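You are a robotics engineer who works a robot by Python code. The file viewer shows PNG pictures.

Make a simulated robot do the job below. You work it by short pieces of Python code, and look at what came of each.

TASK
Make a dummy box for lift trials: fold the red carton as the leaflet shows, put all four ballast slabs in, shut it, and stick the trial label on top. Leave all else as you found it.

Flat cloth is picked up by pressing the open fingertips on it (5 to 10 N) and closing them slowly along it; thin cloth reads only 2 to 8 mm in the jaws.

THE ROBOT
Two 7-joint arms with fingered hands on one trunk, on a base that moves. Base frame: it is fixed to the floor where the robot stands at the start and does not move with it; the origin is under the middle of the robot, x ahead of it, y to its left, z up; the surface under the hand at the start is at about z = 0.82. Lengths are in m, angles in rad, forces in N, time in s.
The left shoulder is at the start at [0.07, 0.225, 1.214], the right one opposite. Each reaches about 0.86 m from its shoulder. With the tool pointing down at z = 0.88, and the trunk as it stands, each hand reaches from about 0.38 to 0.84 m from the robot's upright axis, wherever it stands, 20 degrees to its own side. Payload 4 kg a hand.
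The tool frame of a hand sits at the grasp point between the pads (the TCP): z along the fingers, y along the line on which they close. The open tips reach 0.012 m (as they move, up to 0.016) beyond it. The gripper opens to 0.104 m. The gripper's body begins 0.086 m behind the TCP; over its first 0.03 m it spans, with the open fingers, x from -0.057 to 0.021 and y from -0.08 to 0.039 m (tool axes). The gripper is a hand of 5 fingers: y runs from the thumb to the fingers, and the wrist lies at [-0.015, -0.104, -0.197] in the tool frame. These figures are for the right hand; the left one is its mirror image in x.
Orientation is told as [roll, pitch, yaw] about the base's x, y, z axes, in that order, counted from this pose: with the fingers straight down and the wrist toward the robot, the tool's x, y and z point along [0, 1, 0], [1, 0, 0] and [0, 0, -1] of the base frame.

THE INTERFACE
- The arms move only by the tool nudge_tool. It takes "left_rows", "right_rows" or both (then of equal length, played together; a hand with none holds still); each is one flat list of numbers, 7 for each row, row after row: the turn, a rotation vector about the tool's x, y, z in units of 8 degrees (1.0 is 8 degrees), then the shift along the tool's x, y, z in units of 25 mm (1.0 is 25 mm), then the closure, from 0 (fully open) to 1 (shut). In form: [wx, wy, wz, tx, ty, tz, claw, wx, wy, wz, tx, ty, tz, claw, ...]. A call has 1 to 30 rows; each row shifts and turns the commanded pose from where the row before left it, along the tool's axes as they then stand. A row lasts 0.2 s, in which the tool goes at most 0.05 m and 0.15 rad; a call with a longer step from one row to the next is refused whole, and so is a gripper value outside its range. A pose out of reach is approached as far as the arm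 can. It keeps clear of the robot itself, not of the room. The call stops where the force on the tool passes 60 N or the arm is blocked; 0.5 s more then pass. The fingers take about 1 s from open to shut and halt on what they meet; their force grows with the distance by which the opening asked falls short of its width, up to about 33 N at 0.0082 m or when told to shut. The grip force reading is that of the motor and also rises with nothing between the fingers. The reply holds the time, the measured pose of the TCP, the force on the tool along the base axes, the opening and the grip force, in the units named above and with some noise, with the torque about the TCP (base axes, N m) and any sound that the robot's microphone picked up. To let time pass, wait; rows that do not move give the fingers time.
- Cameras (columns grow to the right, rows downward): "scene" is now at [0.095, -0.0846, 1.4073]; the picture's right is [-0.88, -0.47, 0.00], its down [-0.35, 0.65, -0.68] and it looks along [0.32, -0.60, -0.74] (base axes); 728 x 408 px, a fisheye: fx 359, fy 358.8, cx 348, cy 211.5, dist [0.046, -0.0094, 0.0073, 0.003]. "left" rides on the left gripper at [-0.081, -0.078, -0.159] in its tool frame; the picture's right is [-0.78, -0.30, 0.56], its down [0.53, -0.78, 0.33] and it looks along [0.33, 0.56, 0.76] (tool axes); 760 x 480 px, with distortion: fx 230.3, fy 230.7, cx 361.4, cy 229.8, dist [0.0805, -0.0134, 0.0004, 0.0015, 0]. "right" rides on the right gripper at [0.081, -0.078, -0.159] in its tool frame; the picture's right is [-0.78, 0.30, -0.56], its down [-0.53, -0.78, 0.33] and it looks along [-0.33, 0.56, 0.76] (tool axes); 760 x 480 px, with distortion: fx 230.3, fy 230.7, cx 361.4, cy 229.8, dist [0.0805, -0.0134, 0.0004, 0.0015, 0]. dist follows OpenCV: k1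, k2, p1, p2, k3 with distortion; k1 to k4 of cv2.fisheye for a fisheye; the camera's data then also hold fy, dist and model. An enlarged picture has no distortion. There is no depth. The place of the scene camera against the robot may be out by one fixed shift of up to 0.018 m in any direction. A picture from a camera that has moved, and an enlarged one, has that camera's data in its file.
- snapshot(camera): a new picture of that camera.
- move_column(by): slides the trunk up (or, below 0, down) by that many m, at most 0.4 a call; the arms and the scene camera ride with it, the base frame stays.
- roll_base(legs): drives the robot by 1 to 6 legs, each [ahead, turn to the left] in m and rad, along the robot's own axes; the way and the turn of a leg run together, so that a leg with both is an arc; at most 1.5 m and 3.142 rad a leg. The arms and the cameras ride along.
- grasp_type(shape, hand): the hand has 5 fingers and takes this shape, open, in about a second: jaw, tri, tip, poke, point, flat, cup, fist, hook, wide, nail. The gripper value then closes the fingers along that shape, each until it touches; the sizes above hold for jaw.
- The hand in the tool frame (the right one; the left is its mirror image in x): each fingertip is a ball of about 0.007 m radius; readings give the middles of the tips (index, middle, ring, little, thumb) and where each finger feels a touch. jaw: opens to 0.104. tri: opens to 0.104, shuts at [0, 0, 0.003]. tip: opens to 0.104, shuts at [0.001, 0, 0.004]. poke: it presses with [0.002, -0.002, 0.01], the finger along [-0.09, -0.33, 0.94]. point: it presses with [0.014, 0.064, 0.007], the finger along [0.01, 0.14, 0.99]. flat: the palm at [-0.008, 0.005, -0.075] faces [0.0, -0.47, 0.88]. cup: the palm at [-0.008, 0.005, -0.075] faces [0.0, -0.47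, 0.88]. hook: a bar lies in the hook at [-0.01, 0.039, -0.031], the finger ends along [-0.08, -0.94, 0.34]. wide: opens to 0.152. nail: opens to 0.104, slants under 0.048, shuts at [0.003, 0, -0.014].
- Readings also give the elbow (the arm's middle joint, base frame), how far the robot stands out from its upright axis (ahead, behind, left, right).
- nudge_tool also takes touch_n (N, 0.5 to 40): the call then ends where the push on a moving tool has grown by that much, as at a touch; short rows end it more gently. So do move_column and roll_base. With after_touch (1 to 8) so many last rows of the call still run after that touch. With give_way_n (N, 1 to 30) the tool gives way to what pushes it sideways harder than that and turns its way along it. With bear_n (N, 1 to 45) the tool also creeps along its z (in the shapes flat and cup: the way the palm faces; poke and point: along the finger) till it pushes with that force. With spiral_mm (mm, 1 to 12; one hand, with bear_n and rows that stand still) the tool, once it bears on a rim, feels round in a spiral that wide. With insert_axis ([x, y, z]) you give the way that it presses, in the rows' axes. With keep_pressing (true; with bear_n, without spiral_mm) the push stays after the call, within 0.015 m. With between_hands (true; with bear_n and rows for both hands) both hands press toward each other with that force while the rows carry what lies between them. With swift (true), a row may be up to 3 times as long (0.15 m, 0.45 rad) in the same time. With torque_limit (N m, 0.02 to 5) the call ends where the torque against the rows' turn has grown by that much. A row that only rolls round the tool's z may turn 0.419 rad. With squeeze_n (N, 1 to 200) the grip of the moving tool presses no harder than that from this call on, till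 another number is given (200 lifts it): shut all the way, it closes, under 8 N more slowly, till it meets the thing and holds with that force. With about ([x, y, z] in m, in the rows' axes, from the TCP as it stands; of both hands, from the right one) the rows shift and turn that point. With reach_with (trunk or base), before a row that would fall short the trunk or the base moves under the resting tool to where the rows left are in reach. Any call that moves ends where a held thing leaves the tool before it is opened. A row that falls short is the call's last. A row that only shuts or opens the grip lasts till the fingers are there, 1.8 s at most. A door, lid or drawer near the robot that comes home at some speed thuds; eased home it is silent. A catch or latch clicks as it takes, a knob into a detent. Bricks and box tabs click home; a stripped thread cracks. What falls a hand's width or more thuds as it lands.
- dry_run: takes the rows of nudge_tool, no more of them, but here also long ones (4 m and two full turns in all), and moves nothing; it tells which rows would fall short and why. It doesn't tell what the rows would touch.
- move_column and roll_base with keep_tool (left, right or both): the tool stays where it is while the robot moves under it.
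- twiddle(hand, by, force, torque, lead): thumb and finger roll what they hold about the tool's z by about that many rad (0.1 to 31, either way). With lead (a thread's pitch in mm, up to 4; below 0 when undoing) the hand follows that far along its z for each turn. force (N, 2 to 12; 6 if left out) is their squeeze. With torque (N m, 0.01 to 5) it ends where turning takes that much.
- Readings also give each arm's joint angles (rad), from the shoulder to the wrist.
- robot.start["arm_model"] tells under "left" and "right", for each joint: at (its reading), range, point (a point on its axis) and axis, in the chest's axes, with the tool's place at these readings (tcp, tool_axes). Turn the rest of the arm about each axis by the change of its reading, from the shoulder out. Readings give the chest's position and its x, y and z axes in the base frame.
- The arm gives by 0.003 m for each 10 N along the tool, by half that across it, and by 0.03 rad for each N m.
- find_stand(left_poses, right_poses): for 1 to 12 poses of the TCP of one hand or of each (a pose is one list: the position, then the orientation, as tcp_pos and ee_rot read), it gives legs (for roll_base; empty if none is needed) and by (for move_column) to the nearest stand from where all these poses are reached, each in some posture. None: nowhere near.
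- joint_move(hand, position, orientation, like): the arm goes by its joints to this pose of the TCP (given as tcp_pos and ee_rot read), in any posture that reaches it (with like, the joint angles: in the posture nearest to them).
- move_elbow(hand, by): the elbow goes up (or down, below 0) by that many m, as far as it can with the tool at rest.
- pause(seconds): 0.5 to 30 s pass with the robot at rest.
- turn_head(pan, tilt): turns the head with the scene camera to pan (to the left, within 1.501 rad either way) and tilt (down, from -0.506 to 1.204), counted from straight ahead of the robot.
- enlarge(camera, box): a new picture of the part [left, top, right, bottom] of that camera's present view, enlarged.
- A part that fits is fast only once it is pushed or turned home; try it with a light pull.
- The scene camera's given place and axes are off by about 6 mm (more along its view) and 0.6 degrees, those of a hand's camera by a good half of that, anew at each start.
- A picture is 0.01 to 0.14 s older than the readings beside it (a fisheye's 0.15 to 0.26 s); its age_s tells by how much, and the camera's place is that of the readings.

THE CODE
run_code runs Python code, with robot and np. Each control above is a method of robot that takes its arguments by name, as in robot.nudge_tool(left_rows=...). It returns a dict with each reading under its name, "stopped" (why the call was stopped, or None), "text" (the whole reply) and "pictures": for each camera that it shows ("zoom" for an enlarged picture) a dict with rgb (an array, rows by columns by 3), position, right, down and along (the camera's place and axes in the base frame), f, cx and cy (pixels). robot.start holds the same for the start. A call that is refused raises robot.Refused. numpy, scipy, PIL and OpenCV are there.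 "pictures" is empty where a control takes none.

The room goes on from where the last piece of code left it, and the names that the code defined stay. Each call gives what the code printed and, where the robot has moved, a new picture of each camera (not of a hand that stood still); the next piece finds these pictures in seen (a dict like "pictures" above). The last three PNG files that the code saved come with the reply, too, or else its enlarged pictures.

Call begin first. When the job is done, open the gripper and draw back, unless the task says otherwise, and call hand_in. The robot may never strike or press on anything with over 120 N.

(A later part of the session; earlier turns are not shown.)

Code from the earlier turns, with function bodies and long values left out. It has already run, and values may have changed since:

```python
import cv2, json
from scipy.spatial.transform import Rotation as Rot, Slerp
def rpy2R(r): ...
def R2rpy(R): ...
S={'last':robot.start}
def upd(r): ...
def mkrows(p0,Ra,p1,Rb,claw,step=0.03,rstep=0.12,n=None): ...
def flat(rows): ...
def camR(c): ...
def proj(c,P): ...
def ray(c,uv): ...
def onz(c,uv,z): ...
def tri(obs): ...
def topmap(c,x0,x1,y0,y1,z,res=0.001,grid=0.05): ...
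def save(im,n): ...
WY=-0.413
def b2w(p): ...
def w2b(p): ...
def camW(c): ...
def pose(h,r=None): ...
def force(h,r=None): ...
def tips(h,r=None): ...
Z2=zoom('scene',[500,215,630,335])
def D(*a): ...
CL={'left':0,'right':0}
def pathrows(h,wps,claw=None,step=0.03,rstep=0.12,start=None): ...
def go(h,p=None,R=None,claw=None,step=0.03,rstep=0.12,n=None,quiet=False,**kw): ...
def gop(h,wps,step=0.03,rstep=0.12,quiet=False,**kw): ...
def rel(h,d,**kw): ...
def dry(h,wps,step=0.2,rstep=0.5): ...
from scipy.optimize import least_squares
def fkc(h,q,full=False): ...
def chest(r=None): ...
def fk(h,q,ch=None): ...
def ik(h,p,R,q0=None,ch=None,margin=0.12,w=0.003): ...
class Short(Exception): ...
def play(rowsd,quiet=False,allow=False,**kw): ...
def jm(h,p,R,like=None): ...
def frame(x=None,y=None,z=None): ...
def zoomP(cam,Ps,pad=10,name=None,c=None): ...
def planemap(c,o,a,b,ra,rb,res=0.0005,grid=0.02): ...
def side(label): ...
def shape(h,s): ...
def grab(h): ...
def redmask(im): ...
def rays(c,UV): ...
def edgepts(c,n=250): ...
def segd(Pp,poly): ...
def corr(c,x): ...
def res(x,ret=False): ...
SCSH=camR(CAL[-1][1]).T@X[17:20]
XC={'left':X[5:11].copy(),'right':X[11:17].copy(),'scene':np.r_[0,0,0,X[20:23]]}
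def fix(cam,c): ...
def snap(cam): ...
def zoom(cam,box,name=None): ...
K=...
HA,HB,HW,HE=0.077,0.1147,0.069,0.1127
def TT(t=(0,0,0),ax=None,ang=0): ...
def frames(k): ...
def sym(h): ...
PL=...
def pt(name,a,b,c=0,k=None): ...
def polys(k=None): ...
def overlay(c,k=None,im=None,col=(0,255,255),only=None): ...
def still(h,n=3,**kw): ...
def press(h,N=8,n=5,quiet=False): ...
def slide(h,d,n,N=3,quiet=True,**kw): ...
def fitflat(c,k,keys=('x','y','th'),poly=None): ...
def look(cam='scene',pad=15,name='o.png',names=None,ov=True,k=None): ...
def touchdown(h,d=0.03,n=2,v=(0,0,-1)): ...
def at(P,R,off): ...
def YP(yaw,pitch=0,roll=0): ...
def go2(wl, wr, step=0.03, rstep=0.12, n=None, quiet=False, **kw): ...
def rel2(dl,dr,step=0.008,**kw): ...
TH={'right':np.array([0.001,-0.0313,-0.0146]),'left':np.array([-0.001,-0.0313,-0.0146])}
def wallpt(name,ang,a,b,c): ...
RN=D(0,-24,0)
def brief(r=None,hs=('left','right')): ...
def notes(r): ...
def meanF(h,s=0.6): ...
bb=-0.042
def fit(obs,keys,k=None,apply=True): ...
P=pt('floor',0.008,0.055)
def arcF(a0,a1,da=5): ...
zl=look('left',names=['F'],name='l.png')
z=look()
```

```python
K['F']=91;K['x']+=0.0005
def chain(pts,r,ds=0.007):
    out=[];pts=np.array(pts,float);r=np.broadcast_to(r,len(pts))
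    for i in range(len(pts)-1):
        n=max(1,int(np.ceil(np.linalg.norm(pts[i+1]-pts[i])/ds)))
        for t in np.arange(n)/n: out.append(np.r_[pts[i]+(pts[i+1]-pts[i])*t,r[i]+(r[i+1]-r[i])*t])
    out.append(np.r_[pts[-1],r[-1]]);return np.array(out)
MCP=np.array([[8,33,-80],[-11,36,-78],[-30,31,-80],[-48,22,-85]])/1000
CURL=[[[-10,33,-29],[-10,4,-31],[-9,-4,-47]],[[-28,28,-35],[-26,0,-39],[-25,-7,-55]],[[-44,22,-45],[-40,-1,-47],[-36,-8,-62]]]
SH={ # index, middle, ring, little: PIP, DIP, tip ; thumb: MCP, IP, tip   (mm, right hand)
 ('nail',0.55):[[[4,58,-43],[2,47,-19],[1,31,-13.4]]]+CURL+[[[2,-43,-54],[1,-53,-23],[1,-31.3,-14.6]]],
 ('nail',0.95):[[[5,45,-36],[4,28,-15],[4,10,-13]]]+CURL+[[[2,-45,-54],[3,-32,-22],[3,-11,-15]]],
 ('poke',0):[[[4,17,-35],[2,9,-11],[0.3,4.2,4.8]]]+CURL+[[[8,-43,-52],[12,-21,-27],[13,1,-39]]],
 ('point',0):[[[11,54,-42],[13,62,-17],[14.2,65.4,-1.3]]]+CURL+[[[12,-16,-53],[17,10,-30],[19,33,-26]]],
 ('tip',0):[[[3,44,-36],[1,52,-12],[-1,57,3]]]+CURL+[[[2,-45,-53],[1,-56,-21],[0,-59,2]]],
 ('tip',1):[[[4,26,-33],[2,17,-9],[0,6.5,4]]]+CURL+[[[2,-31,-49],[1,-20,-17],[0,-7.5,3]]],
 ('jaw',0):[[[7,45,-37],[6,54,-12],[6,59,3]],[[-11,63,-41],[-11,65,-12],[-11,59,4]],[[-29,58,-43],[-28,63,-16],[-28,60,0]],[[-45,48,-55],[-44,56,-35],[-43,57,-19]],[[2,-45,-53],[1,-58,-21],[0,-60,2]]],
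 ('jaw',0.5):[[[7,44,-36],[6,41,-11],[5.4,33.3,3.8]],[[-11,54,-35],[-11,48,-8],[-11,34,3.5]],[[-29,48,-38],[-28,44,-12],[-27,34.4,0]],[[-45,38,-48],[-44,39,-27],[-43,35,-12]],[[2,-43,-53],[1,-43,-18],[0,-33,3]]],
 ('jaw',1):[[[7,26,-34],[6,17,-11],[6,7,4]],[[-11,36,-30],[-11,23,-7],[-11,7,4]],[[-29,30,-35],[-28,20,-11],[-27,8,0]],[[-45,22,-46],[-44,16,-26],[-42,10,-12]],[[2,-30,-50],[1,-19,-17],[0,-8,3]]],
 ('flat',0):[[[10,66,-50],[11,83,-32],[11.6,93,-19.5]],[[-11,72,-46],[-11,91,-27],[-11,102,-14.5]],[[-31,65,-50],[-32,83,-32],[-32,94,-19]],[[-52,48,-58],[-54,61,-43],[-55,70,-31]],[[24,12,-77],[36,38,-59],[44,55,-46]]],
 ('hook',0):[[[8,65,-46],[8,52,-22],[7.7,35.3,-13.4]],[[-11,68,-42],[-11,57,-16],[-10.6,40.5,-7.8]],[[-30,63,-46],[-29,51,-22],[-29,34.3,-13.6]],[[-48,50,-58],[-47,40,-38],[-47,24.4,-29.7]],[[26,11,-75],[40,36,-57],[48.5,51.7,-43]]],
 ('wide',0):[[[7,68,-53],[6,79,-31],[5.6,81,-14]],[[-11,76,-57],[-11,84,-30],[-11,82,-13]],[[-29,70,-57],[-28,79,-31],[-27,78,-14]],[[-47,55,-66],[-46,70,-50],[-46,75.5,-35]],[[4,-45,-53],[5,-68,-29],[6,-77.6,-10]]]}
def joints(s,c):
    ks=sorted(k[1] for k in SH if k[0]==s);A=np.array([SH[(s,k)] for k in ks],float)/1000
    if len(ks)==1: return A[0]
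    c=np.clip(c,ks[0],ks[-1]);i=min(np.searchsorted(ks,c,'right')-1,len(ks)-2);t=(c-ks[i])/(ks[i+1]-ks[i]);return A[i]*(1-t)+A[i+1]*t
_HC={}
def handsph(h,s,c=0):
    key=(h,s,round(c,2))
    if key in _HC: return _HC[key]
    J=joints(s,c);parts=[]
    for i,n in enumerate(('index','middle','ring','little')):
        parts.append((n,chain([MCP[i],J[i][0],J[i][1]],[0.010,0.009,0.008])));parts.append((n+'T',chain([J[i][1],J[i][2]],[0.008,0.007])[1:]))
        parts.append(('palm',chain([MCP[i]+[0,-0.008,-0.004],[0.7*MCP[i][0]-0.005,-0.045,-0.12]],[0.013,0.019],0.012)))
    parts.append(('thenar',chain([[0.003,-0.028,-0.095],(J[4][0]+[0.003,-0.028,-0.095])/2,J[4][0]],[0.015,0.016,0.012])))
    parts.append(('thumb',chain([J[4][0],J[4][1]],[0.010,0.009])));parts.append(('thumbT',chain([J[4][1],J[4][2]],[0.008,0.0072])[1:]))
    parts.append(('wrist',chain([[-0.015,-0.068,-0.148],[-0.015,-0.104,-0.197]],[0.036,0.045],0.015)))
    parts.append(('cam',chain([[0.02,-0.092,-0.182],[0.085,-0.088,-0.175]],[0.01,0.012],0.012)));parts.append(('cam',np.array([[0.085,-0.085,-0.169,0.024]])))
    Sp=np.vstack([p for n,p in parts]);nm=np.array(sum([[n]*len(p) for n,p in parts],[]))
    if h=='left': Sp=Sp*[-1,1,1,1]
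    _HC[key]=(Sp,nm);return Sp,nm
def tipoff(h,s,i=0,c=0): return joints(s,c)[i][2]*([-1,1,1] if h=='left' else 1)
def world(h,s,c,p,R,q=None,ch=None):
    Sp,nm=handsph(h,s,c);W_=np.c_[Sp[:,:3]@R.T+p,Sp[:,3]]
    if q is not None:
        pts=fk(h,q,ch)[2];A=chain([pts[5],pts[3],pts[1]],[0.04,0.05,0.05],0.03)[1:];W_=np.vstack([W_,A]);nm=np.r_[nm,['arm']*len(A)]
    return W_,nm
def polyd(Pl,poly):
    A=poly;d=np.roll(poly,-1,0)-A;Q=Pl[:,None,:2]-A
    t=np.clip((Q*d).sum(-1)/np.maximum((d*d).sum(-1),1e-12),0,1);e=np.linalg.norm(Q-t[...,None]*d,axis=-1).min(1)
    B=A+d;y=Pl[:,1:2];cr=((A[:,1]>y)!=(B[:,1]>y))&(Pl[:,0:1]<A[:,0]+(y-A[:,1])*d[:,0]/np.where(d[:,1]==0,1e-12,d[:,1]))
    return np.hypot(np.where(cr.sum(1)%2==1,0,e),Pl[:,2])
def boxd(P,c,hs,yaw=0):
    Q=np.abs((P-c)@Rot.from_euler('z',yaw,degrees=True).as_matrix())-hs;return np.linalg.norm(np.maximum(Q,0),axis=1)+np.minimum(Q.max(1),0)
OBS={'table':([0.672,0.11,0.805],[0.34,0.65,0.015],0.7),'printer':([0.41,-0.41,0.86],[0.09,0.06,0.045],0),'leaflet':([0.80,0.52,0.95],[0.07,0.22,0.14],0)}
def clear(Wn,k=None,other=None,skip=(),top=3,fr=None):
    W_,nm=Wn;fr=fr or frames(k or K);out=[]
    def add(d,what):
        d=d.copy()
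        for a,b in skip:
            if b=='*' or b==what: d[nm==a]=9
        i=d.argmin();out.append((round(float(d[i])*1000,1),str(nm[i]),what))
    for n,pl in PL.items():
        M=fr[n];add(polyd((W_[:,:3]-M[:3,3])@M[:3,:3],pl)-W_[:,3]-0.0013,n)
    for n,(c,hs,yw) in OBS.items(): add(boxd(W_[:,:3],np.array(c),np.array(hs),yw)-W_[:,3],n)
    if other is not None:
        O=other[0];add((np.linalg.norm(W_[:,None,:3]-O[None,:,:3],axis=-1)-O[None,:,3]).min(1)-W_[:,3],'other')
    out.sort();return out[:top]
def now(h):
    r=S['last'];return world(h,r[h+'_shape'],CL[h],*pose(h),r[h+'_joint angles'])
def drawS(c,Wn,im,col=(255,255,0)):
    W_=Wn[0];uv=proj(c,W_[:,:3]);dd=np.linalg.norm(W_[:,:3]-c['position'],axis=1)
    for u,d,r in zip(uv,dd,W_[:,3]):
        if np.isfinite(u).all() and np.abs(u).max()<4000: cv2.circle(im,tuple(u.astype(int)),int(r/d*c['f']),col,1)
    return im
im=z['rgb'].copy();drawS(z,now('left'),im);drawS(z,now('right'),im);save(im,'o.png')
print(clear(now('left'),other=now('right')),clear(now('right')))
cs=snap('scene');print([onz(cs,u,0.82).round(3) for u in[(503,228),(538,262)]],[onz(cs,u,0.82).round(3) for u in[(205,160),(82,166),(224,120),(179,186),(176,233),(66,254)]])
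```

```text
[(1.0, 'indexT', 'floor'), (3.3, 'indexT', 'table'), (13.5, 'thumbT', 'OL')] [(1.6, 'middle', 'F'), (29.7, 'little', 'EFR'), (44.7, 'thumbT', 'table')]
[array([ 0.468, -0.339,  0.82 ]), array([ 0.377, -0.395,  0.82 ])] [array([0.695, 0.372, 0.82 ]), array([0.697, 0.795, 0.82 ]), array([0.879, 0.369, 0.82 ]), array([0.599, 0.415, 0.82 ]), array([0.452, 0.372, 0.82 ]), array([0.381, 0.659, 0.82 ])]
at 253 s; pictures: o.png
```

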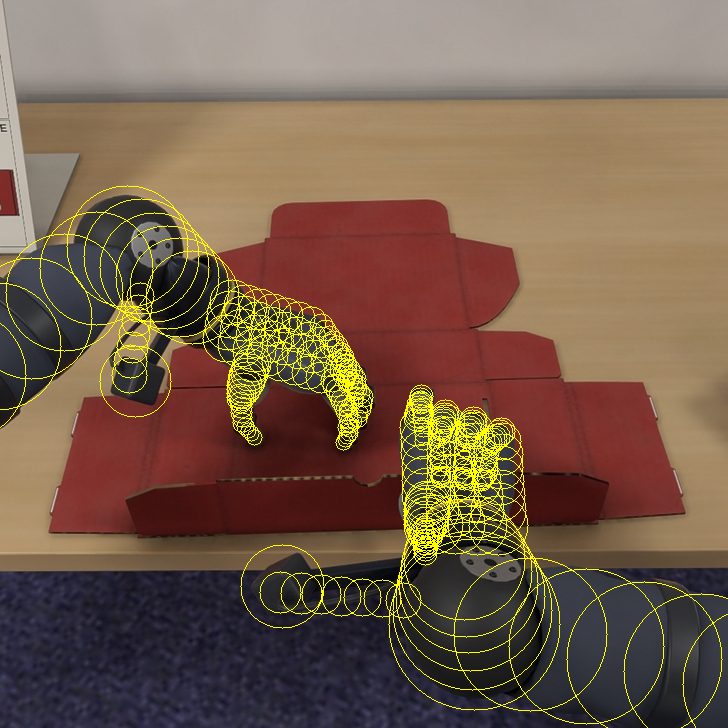

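```python
OBS={'table':([0.672,0.11,0.805],[0.34,0.65,0.015],0.7),'printer':([0.435,-0.412,0.86],[0.075,0.05,0.04],31.6),'leaflet':([0.79,0.585,0.97],[0.095,0.215,0.15],0),'tray':([0.49,0.535,0.828],[0.08,0.15,0.008],13)}
def chestat(x,y=0,yaw=0,z=1.214): return np.array([x,y,z]),Rot.from_euler('z',yaw,degrees=True).as_matrix()
def KK(**kw): k=dict(K);k.update(kw);return k
def planB(th,x):
    R=YP(x[0],x[1],x[2]);k=KK(B=th);P=pt('B',x[3],x[4],-0.0085,k);return at(P,R,tipoff('right','flat',0)),R,k
for th in (25,45,70,90,110,133):
    for x in ([100,-18,0,0.11,-0.085],[115,-10,0,0.09,-0.085],[120,0,0,0.06,-0.085],[110,0,30,0.09,-0.085],[110,0,-30,0.09,-0.085],[105,-10,-50,0.09,-0.085]):
        p,R,k=planB(th,x);print(th,x,clear(world('right','flat',0,p,R),k,skip=[('indexT','B'),('indexT','L'),('indexT','WR')],top=2),(p+R@[-0.015,-0.104,-0.197]).round(2))
```

```text
25 [100, -18, 0, 0.11, -0.085] [(-10.9, 'ring', 'WR'), (-8.9, 'index', 'L')] [ 0.68 -0.31  0.97]
25 [115, -10, 0, 0.09, -0.085] [(-11.5, 'palm', 'WR'), (-9.4, 'middle', 'L')] [ 0.71 -0.27  0.99]
25 [120, 0, 0, 0.06, -0.085] [(-10.1, 'little', 'L'), (-7.9, 'little', 'WR')] [ 0.69 -0.23  1.02]
25 [110, 0, 30, 0.09, -0.085] [(-13.1, 'palm', 'WR'), (-9.1, 'index', 'L')] [ 0.76 -0.22  0.99]
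25 [110, 0, -30, 0.09, -0.085] [(-8.3, 'middle', 'L'), (-2.1, 'index', 'WR')] [ 0.6  -0.28  1.02]
25 [105, -10, -50, 0.09, -0.085] [(-9.2, 'index', 'L'), (-8.7, 'thumbT', 'EBR')] [ 0.53 -0.32  0.95]
45 [100, -18, 0, 0.11, -0.085] [(-9.9, 'index', 'WR'), (-6.8, 'index', 'L')] [ 0.66 -0.31  1.  ]
45 [115, -10, 0, 0.09, -0.085] [(-12.9, 'palm', 'WR'), (-7.0, 'index', 'L')] [ 0.7  -0.27  1.02]
45 [120, 0, 0, 0.06, -0.085] [(-16.9, 'palm', 'WR'), (-9.5, 'index', 'L')] [ 0.68 -0.24  1.03]
45 [110, 0, 30, 0.09, -0.085] [(-12.7, 'thenar', 'WR'), (-2.6, 'index', 'L')] [ 0.75 -0.22  1.02]
45 [110, 0, -30, 0.09, -0.085] [(-9.7, 'middle', 'L'), (-9.4, 'little', 'WR')] [ 0.58 -0.29  1.05]
45 [105, -10, -50, 0.09, -0.085] [(-9.0, 'middle', 'L'), (-7.8, 'littleT', 'WR')] [ 0.52 -0.32  0.98]
70 [100, -18, 0, 0.11, -0.085] [(-3.5, 'thumb', 'WR'), (-1.6, 'index', 'L')] [ 0.62 -0.31  1.03]
70 [115, -10, 0, 0.09, -0.085] [(-9.8, 'thumb', 'WR'), (0.6, 'index', 'L')] [ 0.66 -0.27  1.04]
70 [120, 0, 0, 0.06, -0.085] [(-10.0, 'thumb', 'WR'), (-0.1, 'index', 'L')] [ 0.66 -0.24  1.05]
70 [110, 0, 30, 0.09, -0.085] [(-8.2, 'thumbT', 'WR'), (4.6, 'index', 'L')] [ 0.72 -0.22  1.04]
70 [110, 0, -30, 0.09, -0.085] [(-10.6, 'middle', 'WR'), (-8.8, 'index', 'L')] [ 0.55 -0.29  1.07]
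70 [105, -10, -50, 0.09, -0.085] [(-10.4, 'little', 'WR'), (-8.9, 'index', 'L')] [ 0.49 -0.32  1.  ]
90 [100, -18, 0, 0.11, -0.085] [(-9.9, 'thumb', 'WR'), (1.8, 'index', 'L')] [ 0.58 -0.31  1.04]
90 [115, -10, 0, 0.09, -0.085] [(-8.2, 'thumbT', 'WR'), (4.6, 'index', 'L')] [ 0.63 -0.27  1.05]
90 [120, 0, 0, 0.06, -0.085] [(-6.9, 'thumbT', 'WR'), (4.5, 'index', 'L')] [ 0.64 -0.24  1.06]
90 [110, 0, 30, 0.09, -0.085] [(-1.8, 'thumbT', 'WR'), (8.8, 'index', 'L')] [ 0.69 -0.23  1.05]
90 [110, 0, -30, 0.09, -0.085] [(-11.6, 'palm', 'WR'), (-4.6, 'index', 'L')] [ 0.52 -0.29  1.08]
90 [105, -10, -50, 0.09, -0.085] [(-10.0, 'middle', 'WR'), (-9.4, 'index', 'L')] [ 0.46 -0.32  1.01]
110 [100, -18, 0, 0.11, -0.085] [(-8.2, 'thumb', 'WR'), (4.7, 'index', 'L')] [ 0.55 -0.31  1.04]
110 [115, -10, 0, 0.09, -0.085] [(-5.3, 'thumbT', 'WR'), (7.9, 'index', 'L')] [ 0.6  -0.27  1.05]
110 [120, 0, 0, 0.06, -0.085] [(-0.5, 'thumbT', 'WR'), (8.5, 'index', 'B')] [ 0.62 -0.24  1.06]
110 [110, 0, 30, 0.09, -0.085] [(7.3, 'middleT', 'L'), (7.5, 'middleT', 'B')] [ 0.66 -0.23  1.05]
110 [110, 0, -30, 0.09, -0.085] [(-10.0, 'thumb', 'WR'), (0.9, 'index', 'L')] [ 0.49 -0.29  1.08]
110 [105, -10, -50, 0.09, -0.085] [(-10.0, 'index', 'WR'), (-5.8, 'index', 'L')] [ 0.43 -0.32  1.01]
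133 [100, -18, 0, 0.11, -0.085] [(-7.7, 'thumbT', 'WR'), (7.1, 'index', 'L')] [ 0.51 -0.31  1.02]
133 [115, -10, 0, 0.09, -0.085] [(4.0, 'thumbT', 'WR'), (10.2, 'middleT', 'L')] [ 0.57 -0.27  1.03]
133 [120, 0, 0, 0.06, -0.085] [(8.1, 'middleT', 'B'), (10.7, 'thumbT', 'WR')] [ 0.59 -0.24  1.05]
133 [110, 0, 30, 0.09, -0.085] [(-0.7, 'middleT', 'B'), (-0.7, 'middleT', 'L')] [ 0.62 -0.23  1.03]
133 [110, 0, -30, 0.09, -0.085] [(-8.1, 'thumbT', 'WR'), (5.2, 'index', 'L')] [ 0.46 -0.29  1.06]
133 [105, -10, -50, 0.09, -0.085] [(-3.3, 'palm', 'WR'), (-1.0, 'index', 'L')] [ 0.39 -0.32  0.99]
at 253 s; pictures: none, as the robot has not moved
```

```python
def planB(th):
    T_=[20,45,70,90,110,135]
    x=[np.interp(th,T_,v) for v in ([92,98,108,116,119,120],[-22,-20,-15,-10,-5,0],[-10,-8,5,10,10,5],[0.115,0.10,0.09,0.07,0.06,0.055])]
    R=YP(x[0],x[1],x[2]);k=KK(B=th);fr=frames(k);p=at(pt('B',x[3],-0.08,-0.0085,k),R,tipoff('right','flat',0));nrm=fr['B'][:3,2]
    W_,nm=world('right','flat',0,p,R);Ll=(W_[:,:3]-fr['B'][:3,3])@fr['B'][:3,:3];m=Ll[:,1]>-0.108
    p=p-nrm*((Ll[m,2]+W_[m,3]).max()+0.0013)
    return p,R,k
for th in (20,30,45,70,90,110,133):
    p,R,k=planB(th);print(th,p,clear(world('right','flat',0,p,R),k,top=3))
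Rh=D(0,2,0);Ph=at(pt('floor',-0.03,0.035,0.0085),Rh,tipoff('left','jaw',1,0.1))
for th in (110,133,140): print(clear(world('left','jaw',0.1,Ph,Rh),KK(B=th),top=5,skip=[]))
qL=[1.0,0.6,-1.3,1.88,0.5,-1.4,1.22]
for st in ((0.0,-0.12,25,1.214),(0.0,-0.12,25,1.16),(-0.02,-0.15,30,1.16),(0.02,-0.15,30,1.214)):
    ch=chestat(*st);print(st);q,e1,e2=ik('left',Ph,Rh,qL,ch,w=0.0005);print(' L',q.round(2),round(e1,4),round(e2,3),fk('left',q,ch)[2][3].round(2))
    q=[1.0,0.6,-1.2,1.1,1.6,-1.1,-1.0]
    for th in (20,45,70,90,133):
        p,R,k=planB(th);q,e1,e2=ik('right',p,R,q,ch,w=0.0005);print(' R',th,q.round(2),round(e1,4),round(e2,3),fk('right',q,ch)[2][3].round(2))
```

```text
20 [ 0.6402 -0.1506  0.7882] [(-10.5, 'ring', 'WR'), (-0.6, 'index', 'L'), (10.1, 'thumbT', 'EBR')]
30 [ 0.6328 -0.1507  0.8068] [(-12.1, 'palm', 'WR'), (-0.6, 'index', 'L'), (9.1, 'thumbT', 'EBR')]
45 [ 0.6162 -0.1507  0.8299] [(-10.4, 'index', 'WR'), (-0.3, 'index', 'L'), (12.0, 'thumbT', 'EBR')]
70 [ 0.5809 -0.1505  0.8589] [(-9.2, 'thumb', 'WR'), (-0.0, 'indexT', 'L'), (14.7, 'indexT', 'B')]
90 [ 0.5609 -0.1493  0.854 ] [(-7.0, 'thumbT', 'WR'), (0.0, 'indexT', 'L'), (0.1, 'indexT', 'B')]
110 [ 0.5451 -0.1498  0.851 ] [(0.0, 'indexT', 'B'), (3.6, 'indexT', 'L'), (4.5, 'thumbT', 'WR')]
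133 [ 0.5298 -0.1503  0.846 ] [(0.0, 'indexT', 'B'), (7.2, 'indexT', 'L'), (14.0, 'thumbT', 'WR')]
[(0.2, 'middleT', 'floor'), (2.5, 'middleT', 'table'), (19.3, 'palm', 'F'), (40.8, 'palm', 'EFL'), (48.1, 'littleT', 'OL')]
[(0.2, 'middleT', 'floor'), (2.5, 'middleT', 'table'), (9.4, 'wrist', 'T'), (15.8, 'palm', 'L'), (19.3, 'palm', 'F')]
[(-22.6, 'wrist', 'T'), (-3.7, 'palm', 'L'), (0.2, 'middleT', 'floor'), (2.5, 'middleT', 'table'), (19.3, 'palm', 'F')]
(0.0, -0.12, 25, 1.214)
 L [ 0.86  0.46 -1.54  2.16  0.31 -1.46  1.22] 0.0 0.0 [0.12 0.33 1.02]
 R 20 [ 0.46  0.85 -0.64  1.22  2.06 -0.87 -1.63] 0.0 0.0 [ 0.36 -0.46  1.02]
 R 45 [ 0.51  0.94 -0.67  1.35  2.04 -0.96 -1.52] 0.0 0.0 [ 0.37 -0.48  1.04]
 R 70 [ 0.71  0.9  -0.79  1.29  2.   -1.32 -1.39] 0.0 0.0 [ 0.4  -0.46  1.06]
 R 90 [ 0.8   0.84 -0.87  1.25  1.93 -1.47 -1.37] 0.0 0.0 [ 0.42 -0.43  1.06]
 R 133 [ 0.76  0.92 -0.92  1.53  1.76 -1.37 -1.25] 0.0 0.0 [ 0.41 -0.46  1.07]
(0.0, -0.12, 25, 1.16)
 L [ 0.95  0.44 -1.47  2.25  0.44 -1.58  1.22] 0.0 0.0 [0.14 0.33 0.98]
 R 20 [ 0.51  0.96 -0.68  1.37  2.08 -0.84 -1.5 ] 0.0 0.0 [ 0.37 -0.49  0.99]
 R 45 [ 0.58  1.03 -0.7   1.47  2.06 -0.96 -1.41] 0.0 0.0 [ 0.38 -0.5   1.02]
 R 70 [ 0.79  0.96 -0.8   1.38  2.04 -1.35 -1.29] 0.0 0.0 [ 0.41 -0.47  1.03]
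 R 90 [ 0.88  0.9  -0.88  1.34  1.98 -1.51 -1.27] 0.0 0.0 [ 0.42 -0.44  1.03]
 R 133 [ 0.85  0.96 -0.92  1.6   1.82 -1.42 -1.16] 0.0 0.0 [ 0.41 -0.46  1.04]
(-0.02, -0.15, 30, 1.16)
 L [ 1.    0.42 -1.45  2.14  0.51 -1.46  1.1 ] 0.0 0.0 [0.1  0.31 0.99]
 R 20 [ 0.47  0.99 -0.64  1.34  2.1  -0.81 -1.49] 0.0 0.0 [ 0.38 -0.49  1.  ]
 R 45 [ 0.54  1.06 -0.66  1.44  2.08 -0.93 -1.4 ] 0.0 0.0 [ 0.38 -0.5   1.02]
 R 70 [ 0.76  1.   -0.76  1.35  2.05 -1.32 -1.28] 0.0 0.0 [ 0.41 -0.47  1.03]
 R 90 [ 0.85  0.93 -0.84  1.31  1.98 -1.49 -1.27] 0.0 0.0 [ 0.42 -0.45  1.03]
 R 133 [ 0.83  1.   -0.88  1.57  1.83 -1.4  -1.15] 0.0 0.0 [ 0.42 -0.47  1.04]
(0.02, -0.15, 30, 1.214)
 L [ 0.87  0.49 -1.54  2.18  0.33 -1.4   1.15] 0.0 0.0 [0.1  0.31 1.02]
 R 20 [ 0.29  0.94 -0.56  1.39  2.07 -0.73 -1.57] 0.0 0.0 [ 0.39 -0.5   1.02]
 R 45 [ 0.34  1.03 -0.59  1.51  2.05 -0.83 -1.46] 0.0 0.0 [ 0.4  -0.51  1.05]
 R 70 [ 0.56  1.   -0.71  1.46  2.01 -1.21 -1.32] 0.0 0.0 [ 0.43 -0.49  1.06]
 R 90 [ 0.67  0.94 -0.79  1.42  1.94 -1.38 -1.28] 0.0 0.0 [ 0.44 -0.46  1.06]
 R 133 [ 0.64  1.   -0.85  1.66  1.75 -1.29 -1.15] 0.0 0.0 [ 0.44 -0.48  1.07]
at 253 s; pictures: none, as the robot has not moved
```

```python
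def basepose():
    r=S['last']['robot x, y, heading'];p=b2w([r[0],r[1],0]);return p[0],p[1],r[2]-WY
def driveto(x,y,yaw,back=None):
    bx,by,bh=basepose();d=np.hypot(x-bx,y-by);a=np.arctan2(y-by,x-bx);w=lambda t:(t+np.pi)%(2*np.pi)-np.pi
    if back is None: back=abs(w(a-bh))>np.pi/2
    if back: a=w(a+np.pi);d=-d
    legs=[[0,w(a-bh)],[d,0],[0,w(np.radians(yaw)-a)]] if abs(d)>0.005 else [[0,w(np.radians(yaw)-bh)]]
    legs=[[float(u),float(v)] for u,v in legs if abs(u)>1e-3 or abs(v)>2e-3]
    r=upd(robot.roll_base(legs=legs));notes(r);b=basepose();print('base',round(b[0],3),round(b[1],3),round(np.degrees(b[2]),1),r['stopped'])
rel('right',[-0.005,0,0.06],quiet=True);rel('left',[0,0,0.10],quiet=True)
go2([([0.36,0.22,1.06],D(0,0,-20))],[([0.36,-0.22,1.06],D(0,0,20))])
driveto(-0.01,-0.13,27)
upd(robot.turn_head(pan=-0.15,tilt=0.85));z=look()
```

```text
left [0.3582 0.2196 1.0599] rpy [  0.3  -0.1 -20. ] F [0.3 0.7 0.9] w 0.0617 jaw touch None
  right [ 0.3558 -0.2198  1.0594] rpy [ 0.3 -0.2 20.2] F [-0.1 -0.1 -0.1] w 0.0469 nail touch None
base -0.01 -0.129 27.6 None
at 267 s; pictures: scene, right, left, o.png
```

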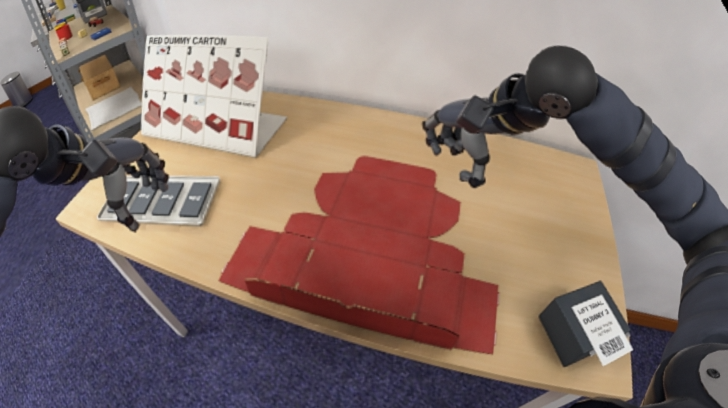

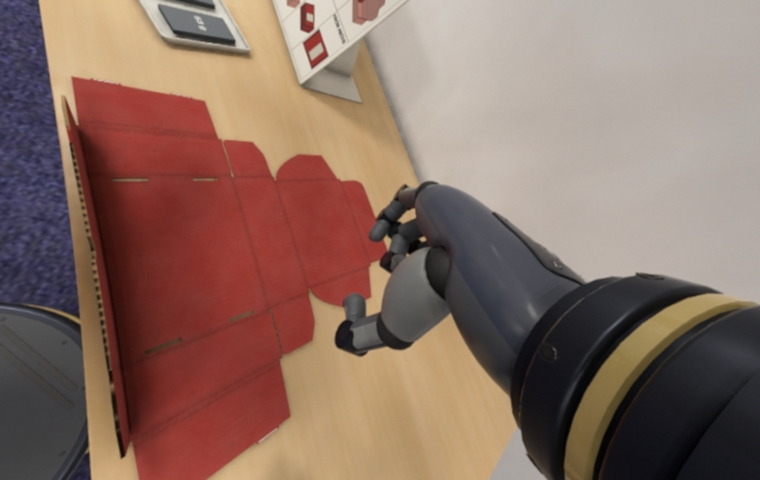

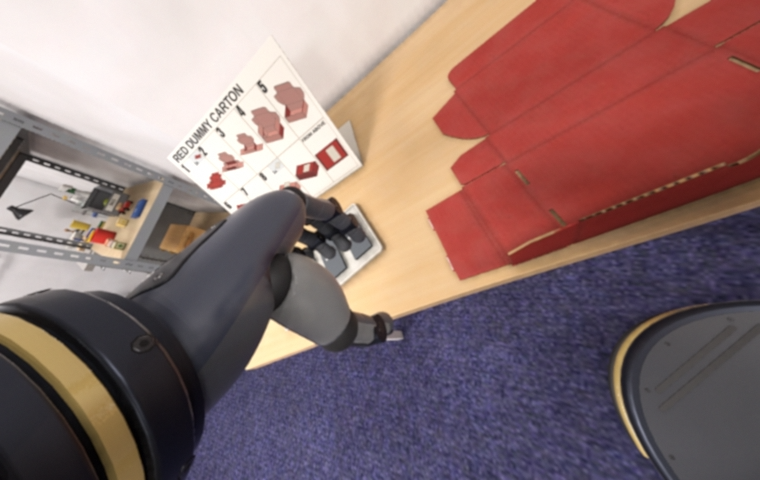

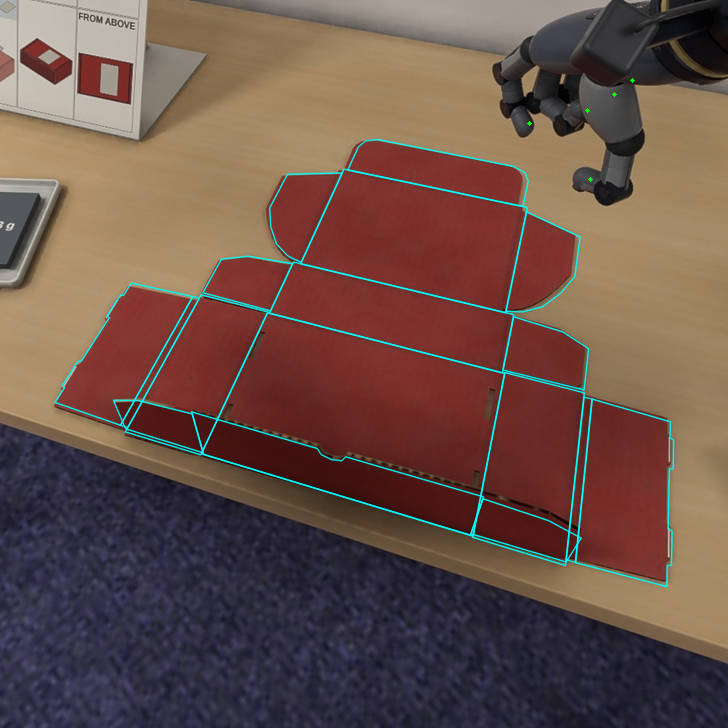

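```python
def fitcams(cams,k=None,keys=('x','y','th'),names=None,apply=True,gate=6):
    # silhouette fit: red/table edge points against projected panel outlines
    k=k or K;UV=[edgepts(c,500) for c in cams]
    def f(x):
        kk=dict(k);kk.update(zip(keys,x));ps=polys(kk);out=[]
        A=np.vstack([np.linspace(p,np.roll(p,-1,0),4,endpoint=False).reshape(-1,3) for n,p in ps.items() if names is None or n in names])
        B=np.vstack([(np.linspace(p,np.roll(p,-1,0),4,endpoint=False)+(np.roll(p,-1,0)-p)/4).reshape(-1,3) for n,p in ps.items() if names is None or n in names])
        for c,uv in zip(cams,UV):
            a=proj(c,A);b=proj(c,B);ok=np.isfinite(a).all(1)&np.isfinite(b).all(1);a=a[ok];d=b[ok]-a
            Q=uv[:,None]-a;t=np.clip((Q*d).sum(-1)/np.maximum((d*d).sum(-1),1e-9),0,1);e=np.linalg.norm(Q-t[...,None]*d,axis=-1).min(1)
            out.append(e/c['f']*np.linalg.norm(c['position']-[kk['x'],kk['y'],0.82])*1000)
        return np.concatenate(out)
    x0=[k.get(q,0) for q in keys];sc=[0.005 if q in('x','y','dz') else 2 for q in keys]
    s=least_squares(f,x0,x_scale=sc,loss='cauchy',f_scale=gate/2,max_nfev=25,diff_step=None);s=least_squares(f,s.x,x_scale=sc,loss='cauchy',f_scale=1,max_nfev=25)
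    print({q:round(float(v),4) for q,v in zip(keys,s.x)},'med',np.median(s.fun).round(2))
    if apply: k.update({q:float(v) for q,v in zip(keys,s.x)})
fitcams([snap('right')],apply=False);fitcams([snap('left')],apply=False);fitcams([z],apply=False)
def fix(cam,c):
    d=corr(camW(c),XC[cam])
    if cam=='scene': d['position']=d['position']+Rot.from_euler('z',basepose()[2]).apply(SCSH)
    return d
z=look();fitcams([z],apply=False)
```

```text
{'x': 0.4277, 'y': 0.0044, 'th': 2.2706} med 0.83
{'x': 0.4273, 'y': 0.0029, 'th': 2.1129} med 0.48
{'x': 0.4274, 'y': 0.0053, 'th': 2.0824} med 0.32
{'x': 0.4324, 'y': 0.0031, 'th': 2.0759} med 0.32
at 267 s; pictures: o.png
```

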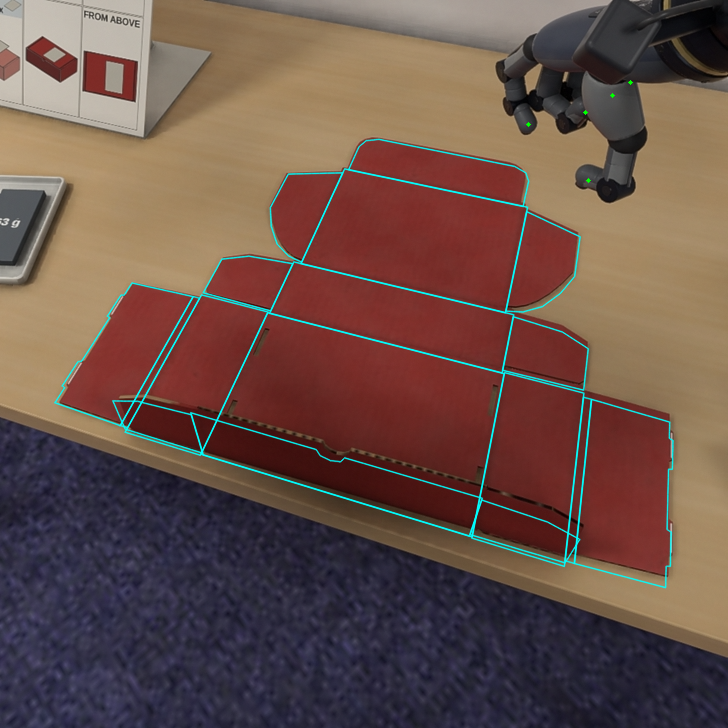

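```python
def fix(cam,c):
    d=corr(camW(c),XC[cam])
    if cam=='scene': d['position']=d['position']+SCSH
    return d
K.update(x=0.4275,y=0.004,th=2.15,F=92)
shape('right','flat')
Rg=D(0,0,K['th']);Pg=pt('F',-0.047,0.032)
Rin=YP(92,-22,-5);mid=tipoff('right','flat',1)
Pin=at([0.615,-0.20,0.836],Rin,mid)
print(clear(world('right','flat',0,Pin,Rin)))
dry('left',[(Pg+[0,0,0.08],Rg),(Pg,)]);dry('right',[(Pin+[0,0,0.15],Rin),(Pin,),(Pin+[0,0.11,0],)])
gop('left',[(Pg+[0,0,0.08],Rg,0.6),(Pg,)],step=0.025)
go('left',claw=1.0,squeeze_n=15);brief(hs=['left']);print(S['last']['left_grip_force'])
gop('right',[(Pin+[0,0,0.15],Rin),(Pin+[0,0,0.02],)]);gop('right',[(Pin,)],step=0.005);print(tips('right'),clear(now('right')),S['last']['right_joint angles'])
```

```text
[(-15.9, 'cam', 'printer'), (8.4, 'indexT', 'table'), (40.3, 'indexT', 'EBR')]
every row is in reach
left fingertips at the last pose, as now bent (base frame): [[0.485, -0.071, 0.864], [0.492, -0.056, 0.864], [0.498, -0.041, 0.868], [0.506, -0.027, 0.88], [0.416, -0.037, 0.865]]
every row is in reach
right fingertips at the last pose, as now bent (base frame): [[0.62, -0.271, 0.837], [0.644, -0.269, 0.84], [0.659, -0.288, 0.839], [0.669, -0.32, 0.843], [0.567, -0.299, 0.842]]
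  left [0.3525 0.0337 0.8665] rpy [ 0.2 -0.1  2.3] F [-0.8  0.5  0. ] w 0.0413 jaw touch None
  left [0.3524 0.0335 0.8669] rpy [ 0.2 -0.1  2.3] F [-0.2 -1.  -0.3] w 0.0001 jaw touch [[-0.0059, 0.0001, 0.0046], [0.0112, -0.0008, 0.004], [0.0272, -0.0006, 0.0008], [0.043, -0.0007, -0.0122], [-0.0002, -0.003, 0.0039]]
  left [0.3524 0.0335 0.8669] rpy [ 0.2 -0.1  2.3] F [-0.2 -1.  -0.3] w 0.0001 jaw touch [[-0.0059, 0.0001, 0.0046], [0.0112, -0.0008, 0.004], [0.0272, -0.0006, 0.0008], [0.043, -0.0007, -0.0122], [-0.0002, -0.003, 0.0039]]
15.0
  right [ 0.61   -0.2861  0.8027] rpy [ -5.2 -22.1  91.7] F [ 1.1  0.2 -0.3] w 0.0003 flat touch None
  right [ 0.6075 -0.2901  0.7845] rpy [ -5.2 -22.1  91.7] F [-0.7  0.  -0.3] w 0.0003 flat touch None
[[ 0.5912 -0.211   0.8427]
 [ 0.6131 -0.1994  0.8424]
 [ 0.6356 -0.2104  0.8467]
 [ 0.657  -0.2344  0.8523]
 [ 0.5625 -0.256   0.8448]] [(-16.3, 'cam', 'printer'), (9.5, 'indexT', 'table'), (41.0, 'indexT', 'EBR')] [0.325, 1.133, -0.724, 1.119, 2.529, -1.031, -1.955]
at 279 s; pictures: scene, right, left
```

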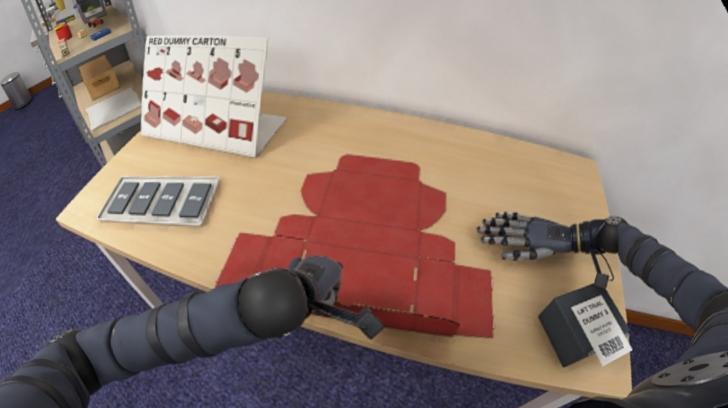

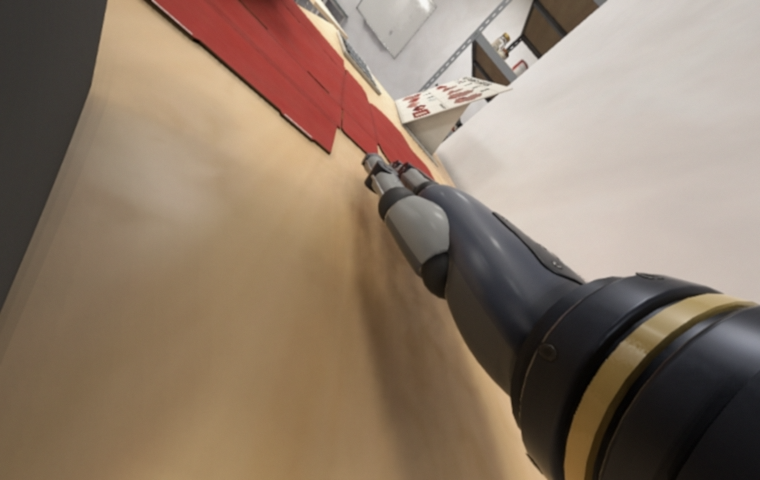

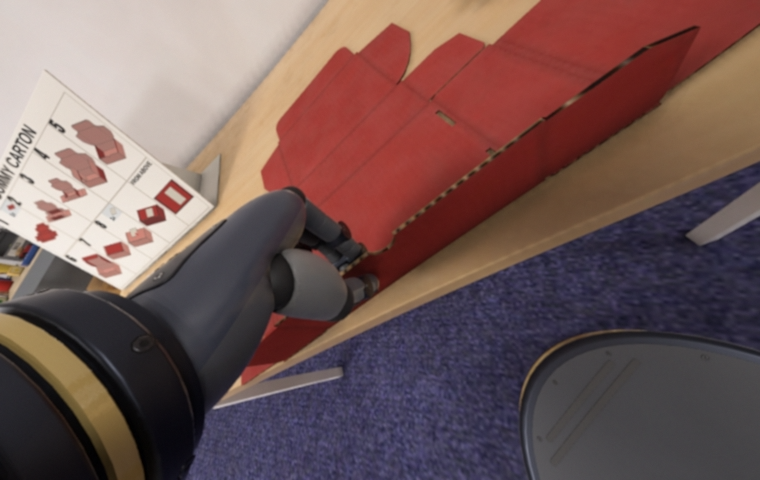

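```python
rel('right',[0.008,0.012,0],quiet=True)
K['th']=7;fitcams([look()],keys=('x','y','th'))
p,R=pose('left');R2=Rot.from_euler('z',1.0-K['th'],degrees=True).as_matrix()@R
go('left',p,R2,rstep=0.03);K['th']=1;K['y']=0.004;fitcams([look()])
def rotabout(h,c,axis,deg,n=None,p=None,R=None):
    if p is None: p,R=pose(h)
    n=n or max(1,int(abs(deg)/4));out=[]
    for t in np.linspace(0,deg,n+1)[1:]:
        Q=Rot.from_rotvec(np.array(axis,float)/np.linalg.norm(axis)*np.radians(t)).as_matrix();out.append((c+Q@(p-c),Q@R))
    return out
piv=pt('T',0.062,0);axl=frames(K)['floor'][:3,1];PL0=pose('left')
wl=rotabout('left',piv,axl,17,n=10)
gop('left',wl,step=0.015)
z=zoom('scene',[200,120,560,380]);zr=zoom('right',[200,30,520,260])
```

```text
{'x': 0.4329, 'y': 0.014, 'th': 7.734} med 0.35
  left [0.3523 0.0354 0.8678] rpy [ 0.3 -0.1 -4.4] F [ 0.5 -0.6  0. ] w 0.0001 jaw touch [[-0.0065, 0.0016, 0.0035], [0.0091, -0.0006, 0.0042], [0.0259, -0.0047, -0.0004], None, [0.0007, -0.0019, 0.0028]]
{'x': 0.4332, 'y': 0.0136, 'th': 7.5927} med 0.32
  left [0.3856 0.0384 0.9919] rpy [-3.3 16.6 -5.3] F [ 0.6 -0.3 -0.2] w 0.0001 jaw touch [[-0.0059, 0.0015, 0.0038], [0.0102, -0.0009, 0.0034], [0.0274, -0.0041, -0.0004], None, [-0.0002, -0.0024, 0.0028]]
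at 283 s; pictures: scene, right, left, o.png
```

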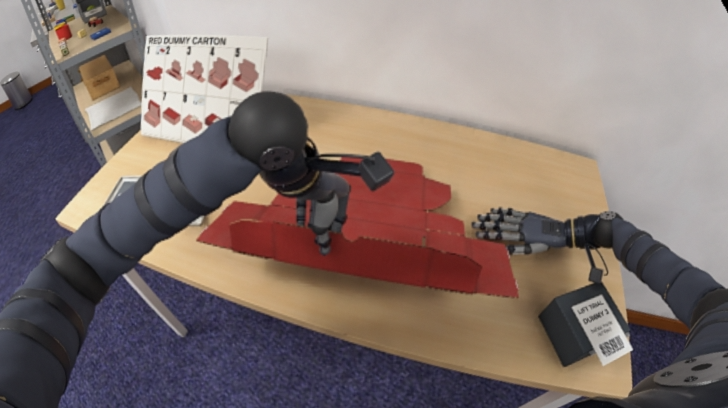

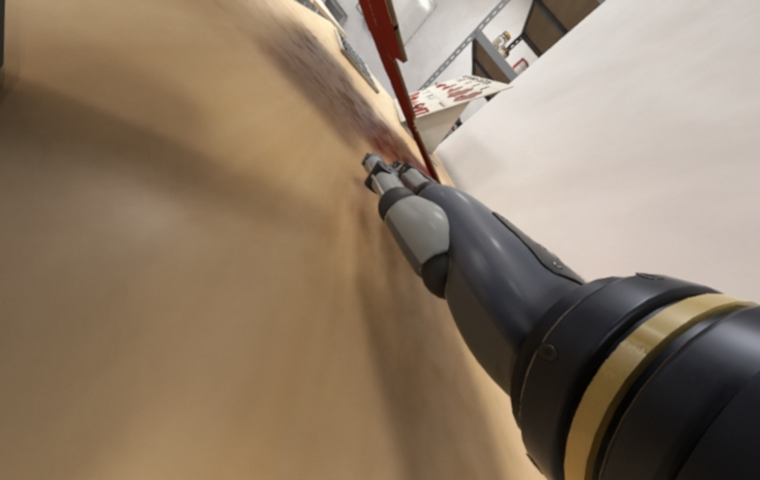

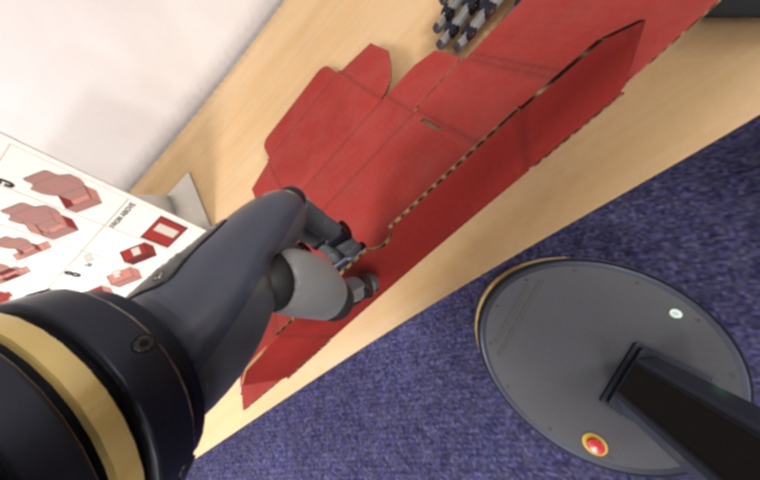

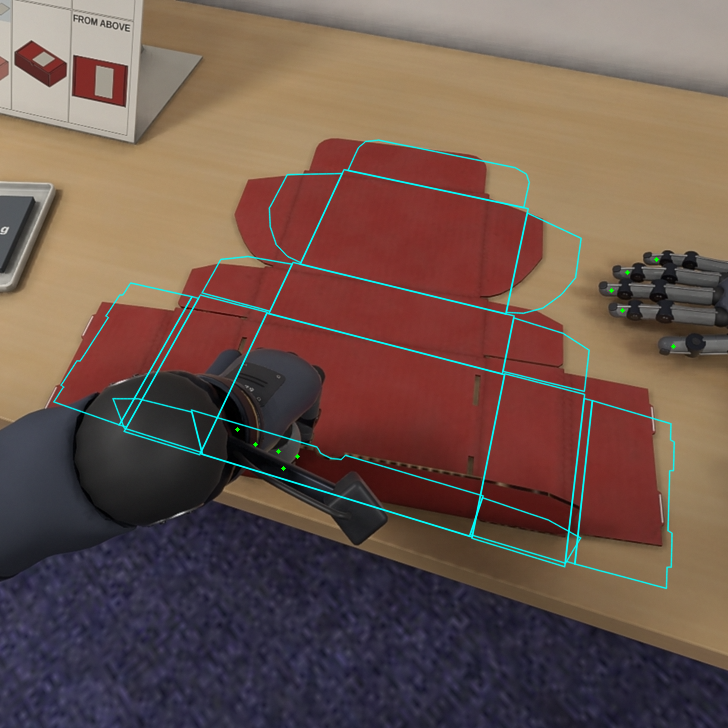

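```python
def planB(th):
    T_=[20,45,70,90,110,135]
    x=[np.interp(th,T_,v) for v in ([92,98,106,113,116,117],[-22,-20,-15,-10,-5,0],[-10,-8,5,10,10,5],[0.115,0.10,0.09,0.07,0.06,0.055])]
    R=YP(x[0]+K['th'],x[1],x[2]);k=KK(B=th);fr=frames(k);p=at(pt('B',x[3],-0.08,-0.0085,k),R,tipoff('right','flat',0));nrm=fr['B'][:3,2]
    W_,nm=world('right','flat',0,p,R);Ll=(W_[:,:3]-fr['B'][:3,3])@fr['B'][:3,:3];m=Ll[:,1]>-0.108
    p=p-nrm*((Ll[m,2]+W_[m,3]).max()+0.0013)
    return p,R,k
def check(h,wps,s=None,c=None,k=None,other=True,skip=(),only=None,lim=0.0,ds=0.01,verbose=True,start=None):
    p,R=start or pose(h);s=s or S['last'][h+'_shape'];c=CL[h] if c is None else c;q=S['last'][h+'_joint angles'];worst={};ch=chest()
    O=now('left' if h=='right' else 'right') if other is True else (other if other else None);fr=frames(k or K)
    for w in wps:
        p1=p if w[0] is None else np.array(w[0],float);R1=R if len(w)<2 or w[1] is None else w[1]
        if len(w)>2 and w[2] is not None: c=w[2]
        rv=Rot.from_matrix(R.T@R1).as_rotvec();n=max(1,int(np.linalg.norm(p1-p)/ds),int(np.linalg.norm(rv)/0.06))
        for j,t in enumerate(np.linspace(0,1,n+1)[1:]):
            pp=p+(p1-p)*t;RR=R@Rot.from_rotvec(rv*t).as_matrix()
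            if j%4==0 or j==n-1: q,e1,e2=ik(h,pp,RR,q,ch,w=0.001,margin=0.03);worst['ik']=min(worst.get('ik',(9,)),(round(-1000*e1,1),'',''))
            for d,a,b in clear(world(h,s,c,pp,RR,q,ch),None,O,skip,top=30,fr=fr):
                if only is None or b in only: worst[b]=min(worst.get(b,(9e9,)),(d,a,b))
        p,R=p1,R1
    ike=worst.pop('ik')[0];out=sorted(worst.values())
    if verbose: print('check',h,'ik',ike,out[:4])
    return out[0][0]>=lim and ike>-3
ENV=('table','printer','leaflet','tray','other')
R1=YP(92+K['th'],-22,-4);P1=pt('floor',0.205,-0.075);P1[2]=0.835
wps=[(pose('right')[0]+[0.012,0.01,-0.006],),(at(P1-frames(K)['floor'][:3,1]*0.10,R1,mid),R1),(at(P1,R1,mid),R1)]
print(planB(20)[0],at(P1,R1,mid))
if check('right',wps,only=ENV,lim=-3):
    gop('right',wps,step=0.01,rstep=0.04,touch_n=4);print(tips('right'))
z=zoom('scene',[200,120,560,380])
```

```text
[ 0.6627 -0.1164  0.7884] [ 0.6513 -0.1229  0.7827]
check right ik -0.0 [(-14.9, 'cam', 'printer'), (3.8, 'indexT', 'table'), (241.5, 'arm', 'other'), (399.5, 'middleT', 'leaflet')]
at 283 s; pictures: 325_zoom.png
```

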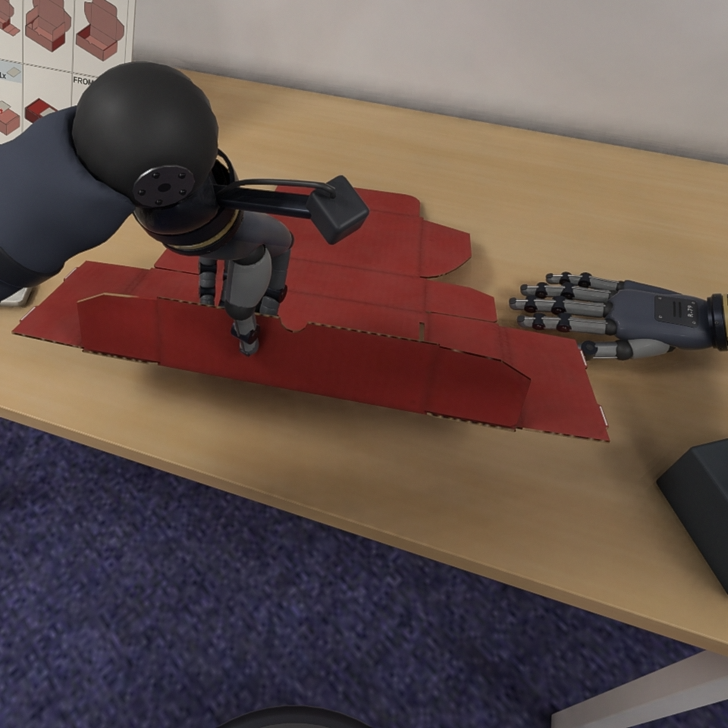

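```python
zp=zoom('scene',[525,255,650,380])
Z2c=corr(Z2,XC['scene']);Z2c['position']=Z2c['position']+SCSH
```

```text
at 283 s; pictures: 326_zoom.png
```

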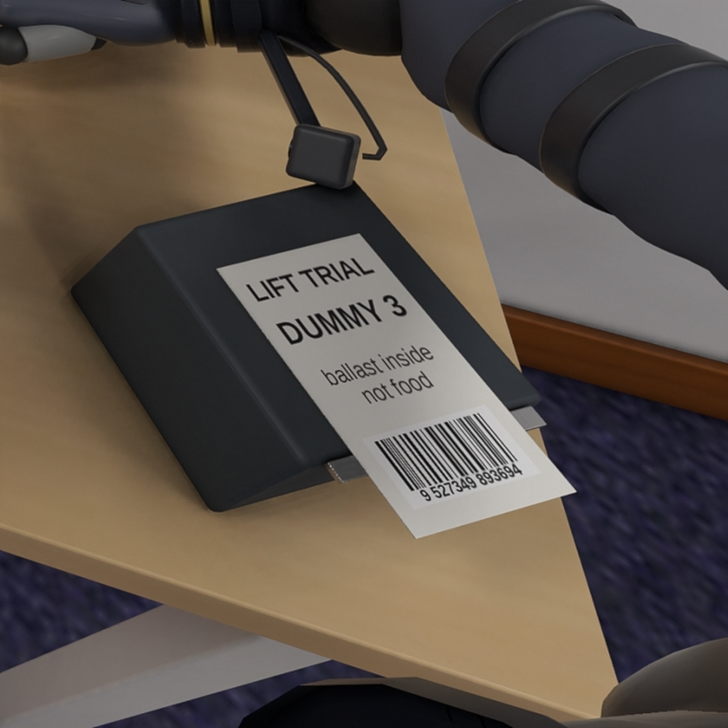

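```python
for n,a,b in[('base far-left',(97,345),(70,290)),('base near-left',(293,526),(215,513)),('top far-left',(158,262),(136,227)),('top far-right',(317,156),(356,180)),('top near-right',(543,331),(541,401)),('top near-left',(385,457),(303,470)),('lab1',(240,286),(217,267)),('lab2',(346,211),(360,234)),('lab3',(599,404),(577,492)),('lab4',(494,496),(416,539))]:
    p,e=tri([(Z2c,a),(zp,b)]);print(n,p,round(e[0],4))
```

```text
base far-left [ 0.4507 -0.3265  0.84  ] 0.0001
base near-left [ 0.3665 -0.3865  0.8317] 0.0004
top far-left [ 0.4509 -0.326   0.9098] 0.001
top far-right [ 0.526  -0.4393  0.8881] 0.0007
top near-right [ 0.4186 -0.4736  0.9107] 0.0007
top near-left [ 0.3582 -0.3759  0.9161] 0.0015
lab1 [ 0.441  -0.3581  0.9087] 0.0003
lab2 [ 0.4798 -0.4214  0.9082] 0.0004
lab3 [ 0.3862 -0.4796  0.9076] 0.0002
lab4 [ 0.3472 -0.4161  0.9087] 0.0004
at 283 s; pictures: none, as the robot has not moved
```

```python
OBS['printer']=([0.437,-0.402,0.864],[0.056,0.058,0.045],31.6);OBS['label']=([0.4135,-0.419,0.9085],[0.056,0.038,0.002],31.6);ENV=ENV+('label',)
print(clear(now('right')))
if check('right',wps,only=ENV,lim=-3):
    gop('right',wps,step=0.01,rstep=0.04,touch_n=4);print(tips('right'))
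z=zoom('scene',[200,120,560,380])
```

```text
[(-17.8, 'cam', 'printer'), (9.8, 'indexT', 'table'), (16.4, 'cam', 'label')]
check right ik -0.0 [(-2.9, 'cam', 'printer'), (3.8, 'indexT', 'table'), (30.3, 'cam', 'label'), (241.5, 'arm', 'other')]
  right [ 0.6496 -0.1218  0.7838] rpy [ -3.8 -21.9  99.6] F [-0.2 -0.4  0. ] w 0.0003 flat touch [None, None, None, [-0.0534, 0.0389, -0.077], None]
[[ 0.6231 -0.0456  0.842 ]
 [ 0.6431 -0.0309  0.8413]
 [ 0.6661 -0.0373  0.8444]
 [ 0.6919 -0.0585  0.8459]
 [ 0.6015 -0.0943  0.845 ]]
at 290 s; pictures: scene, right, 328_zoom.png
```

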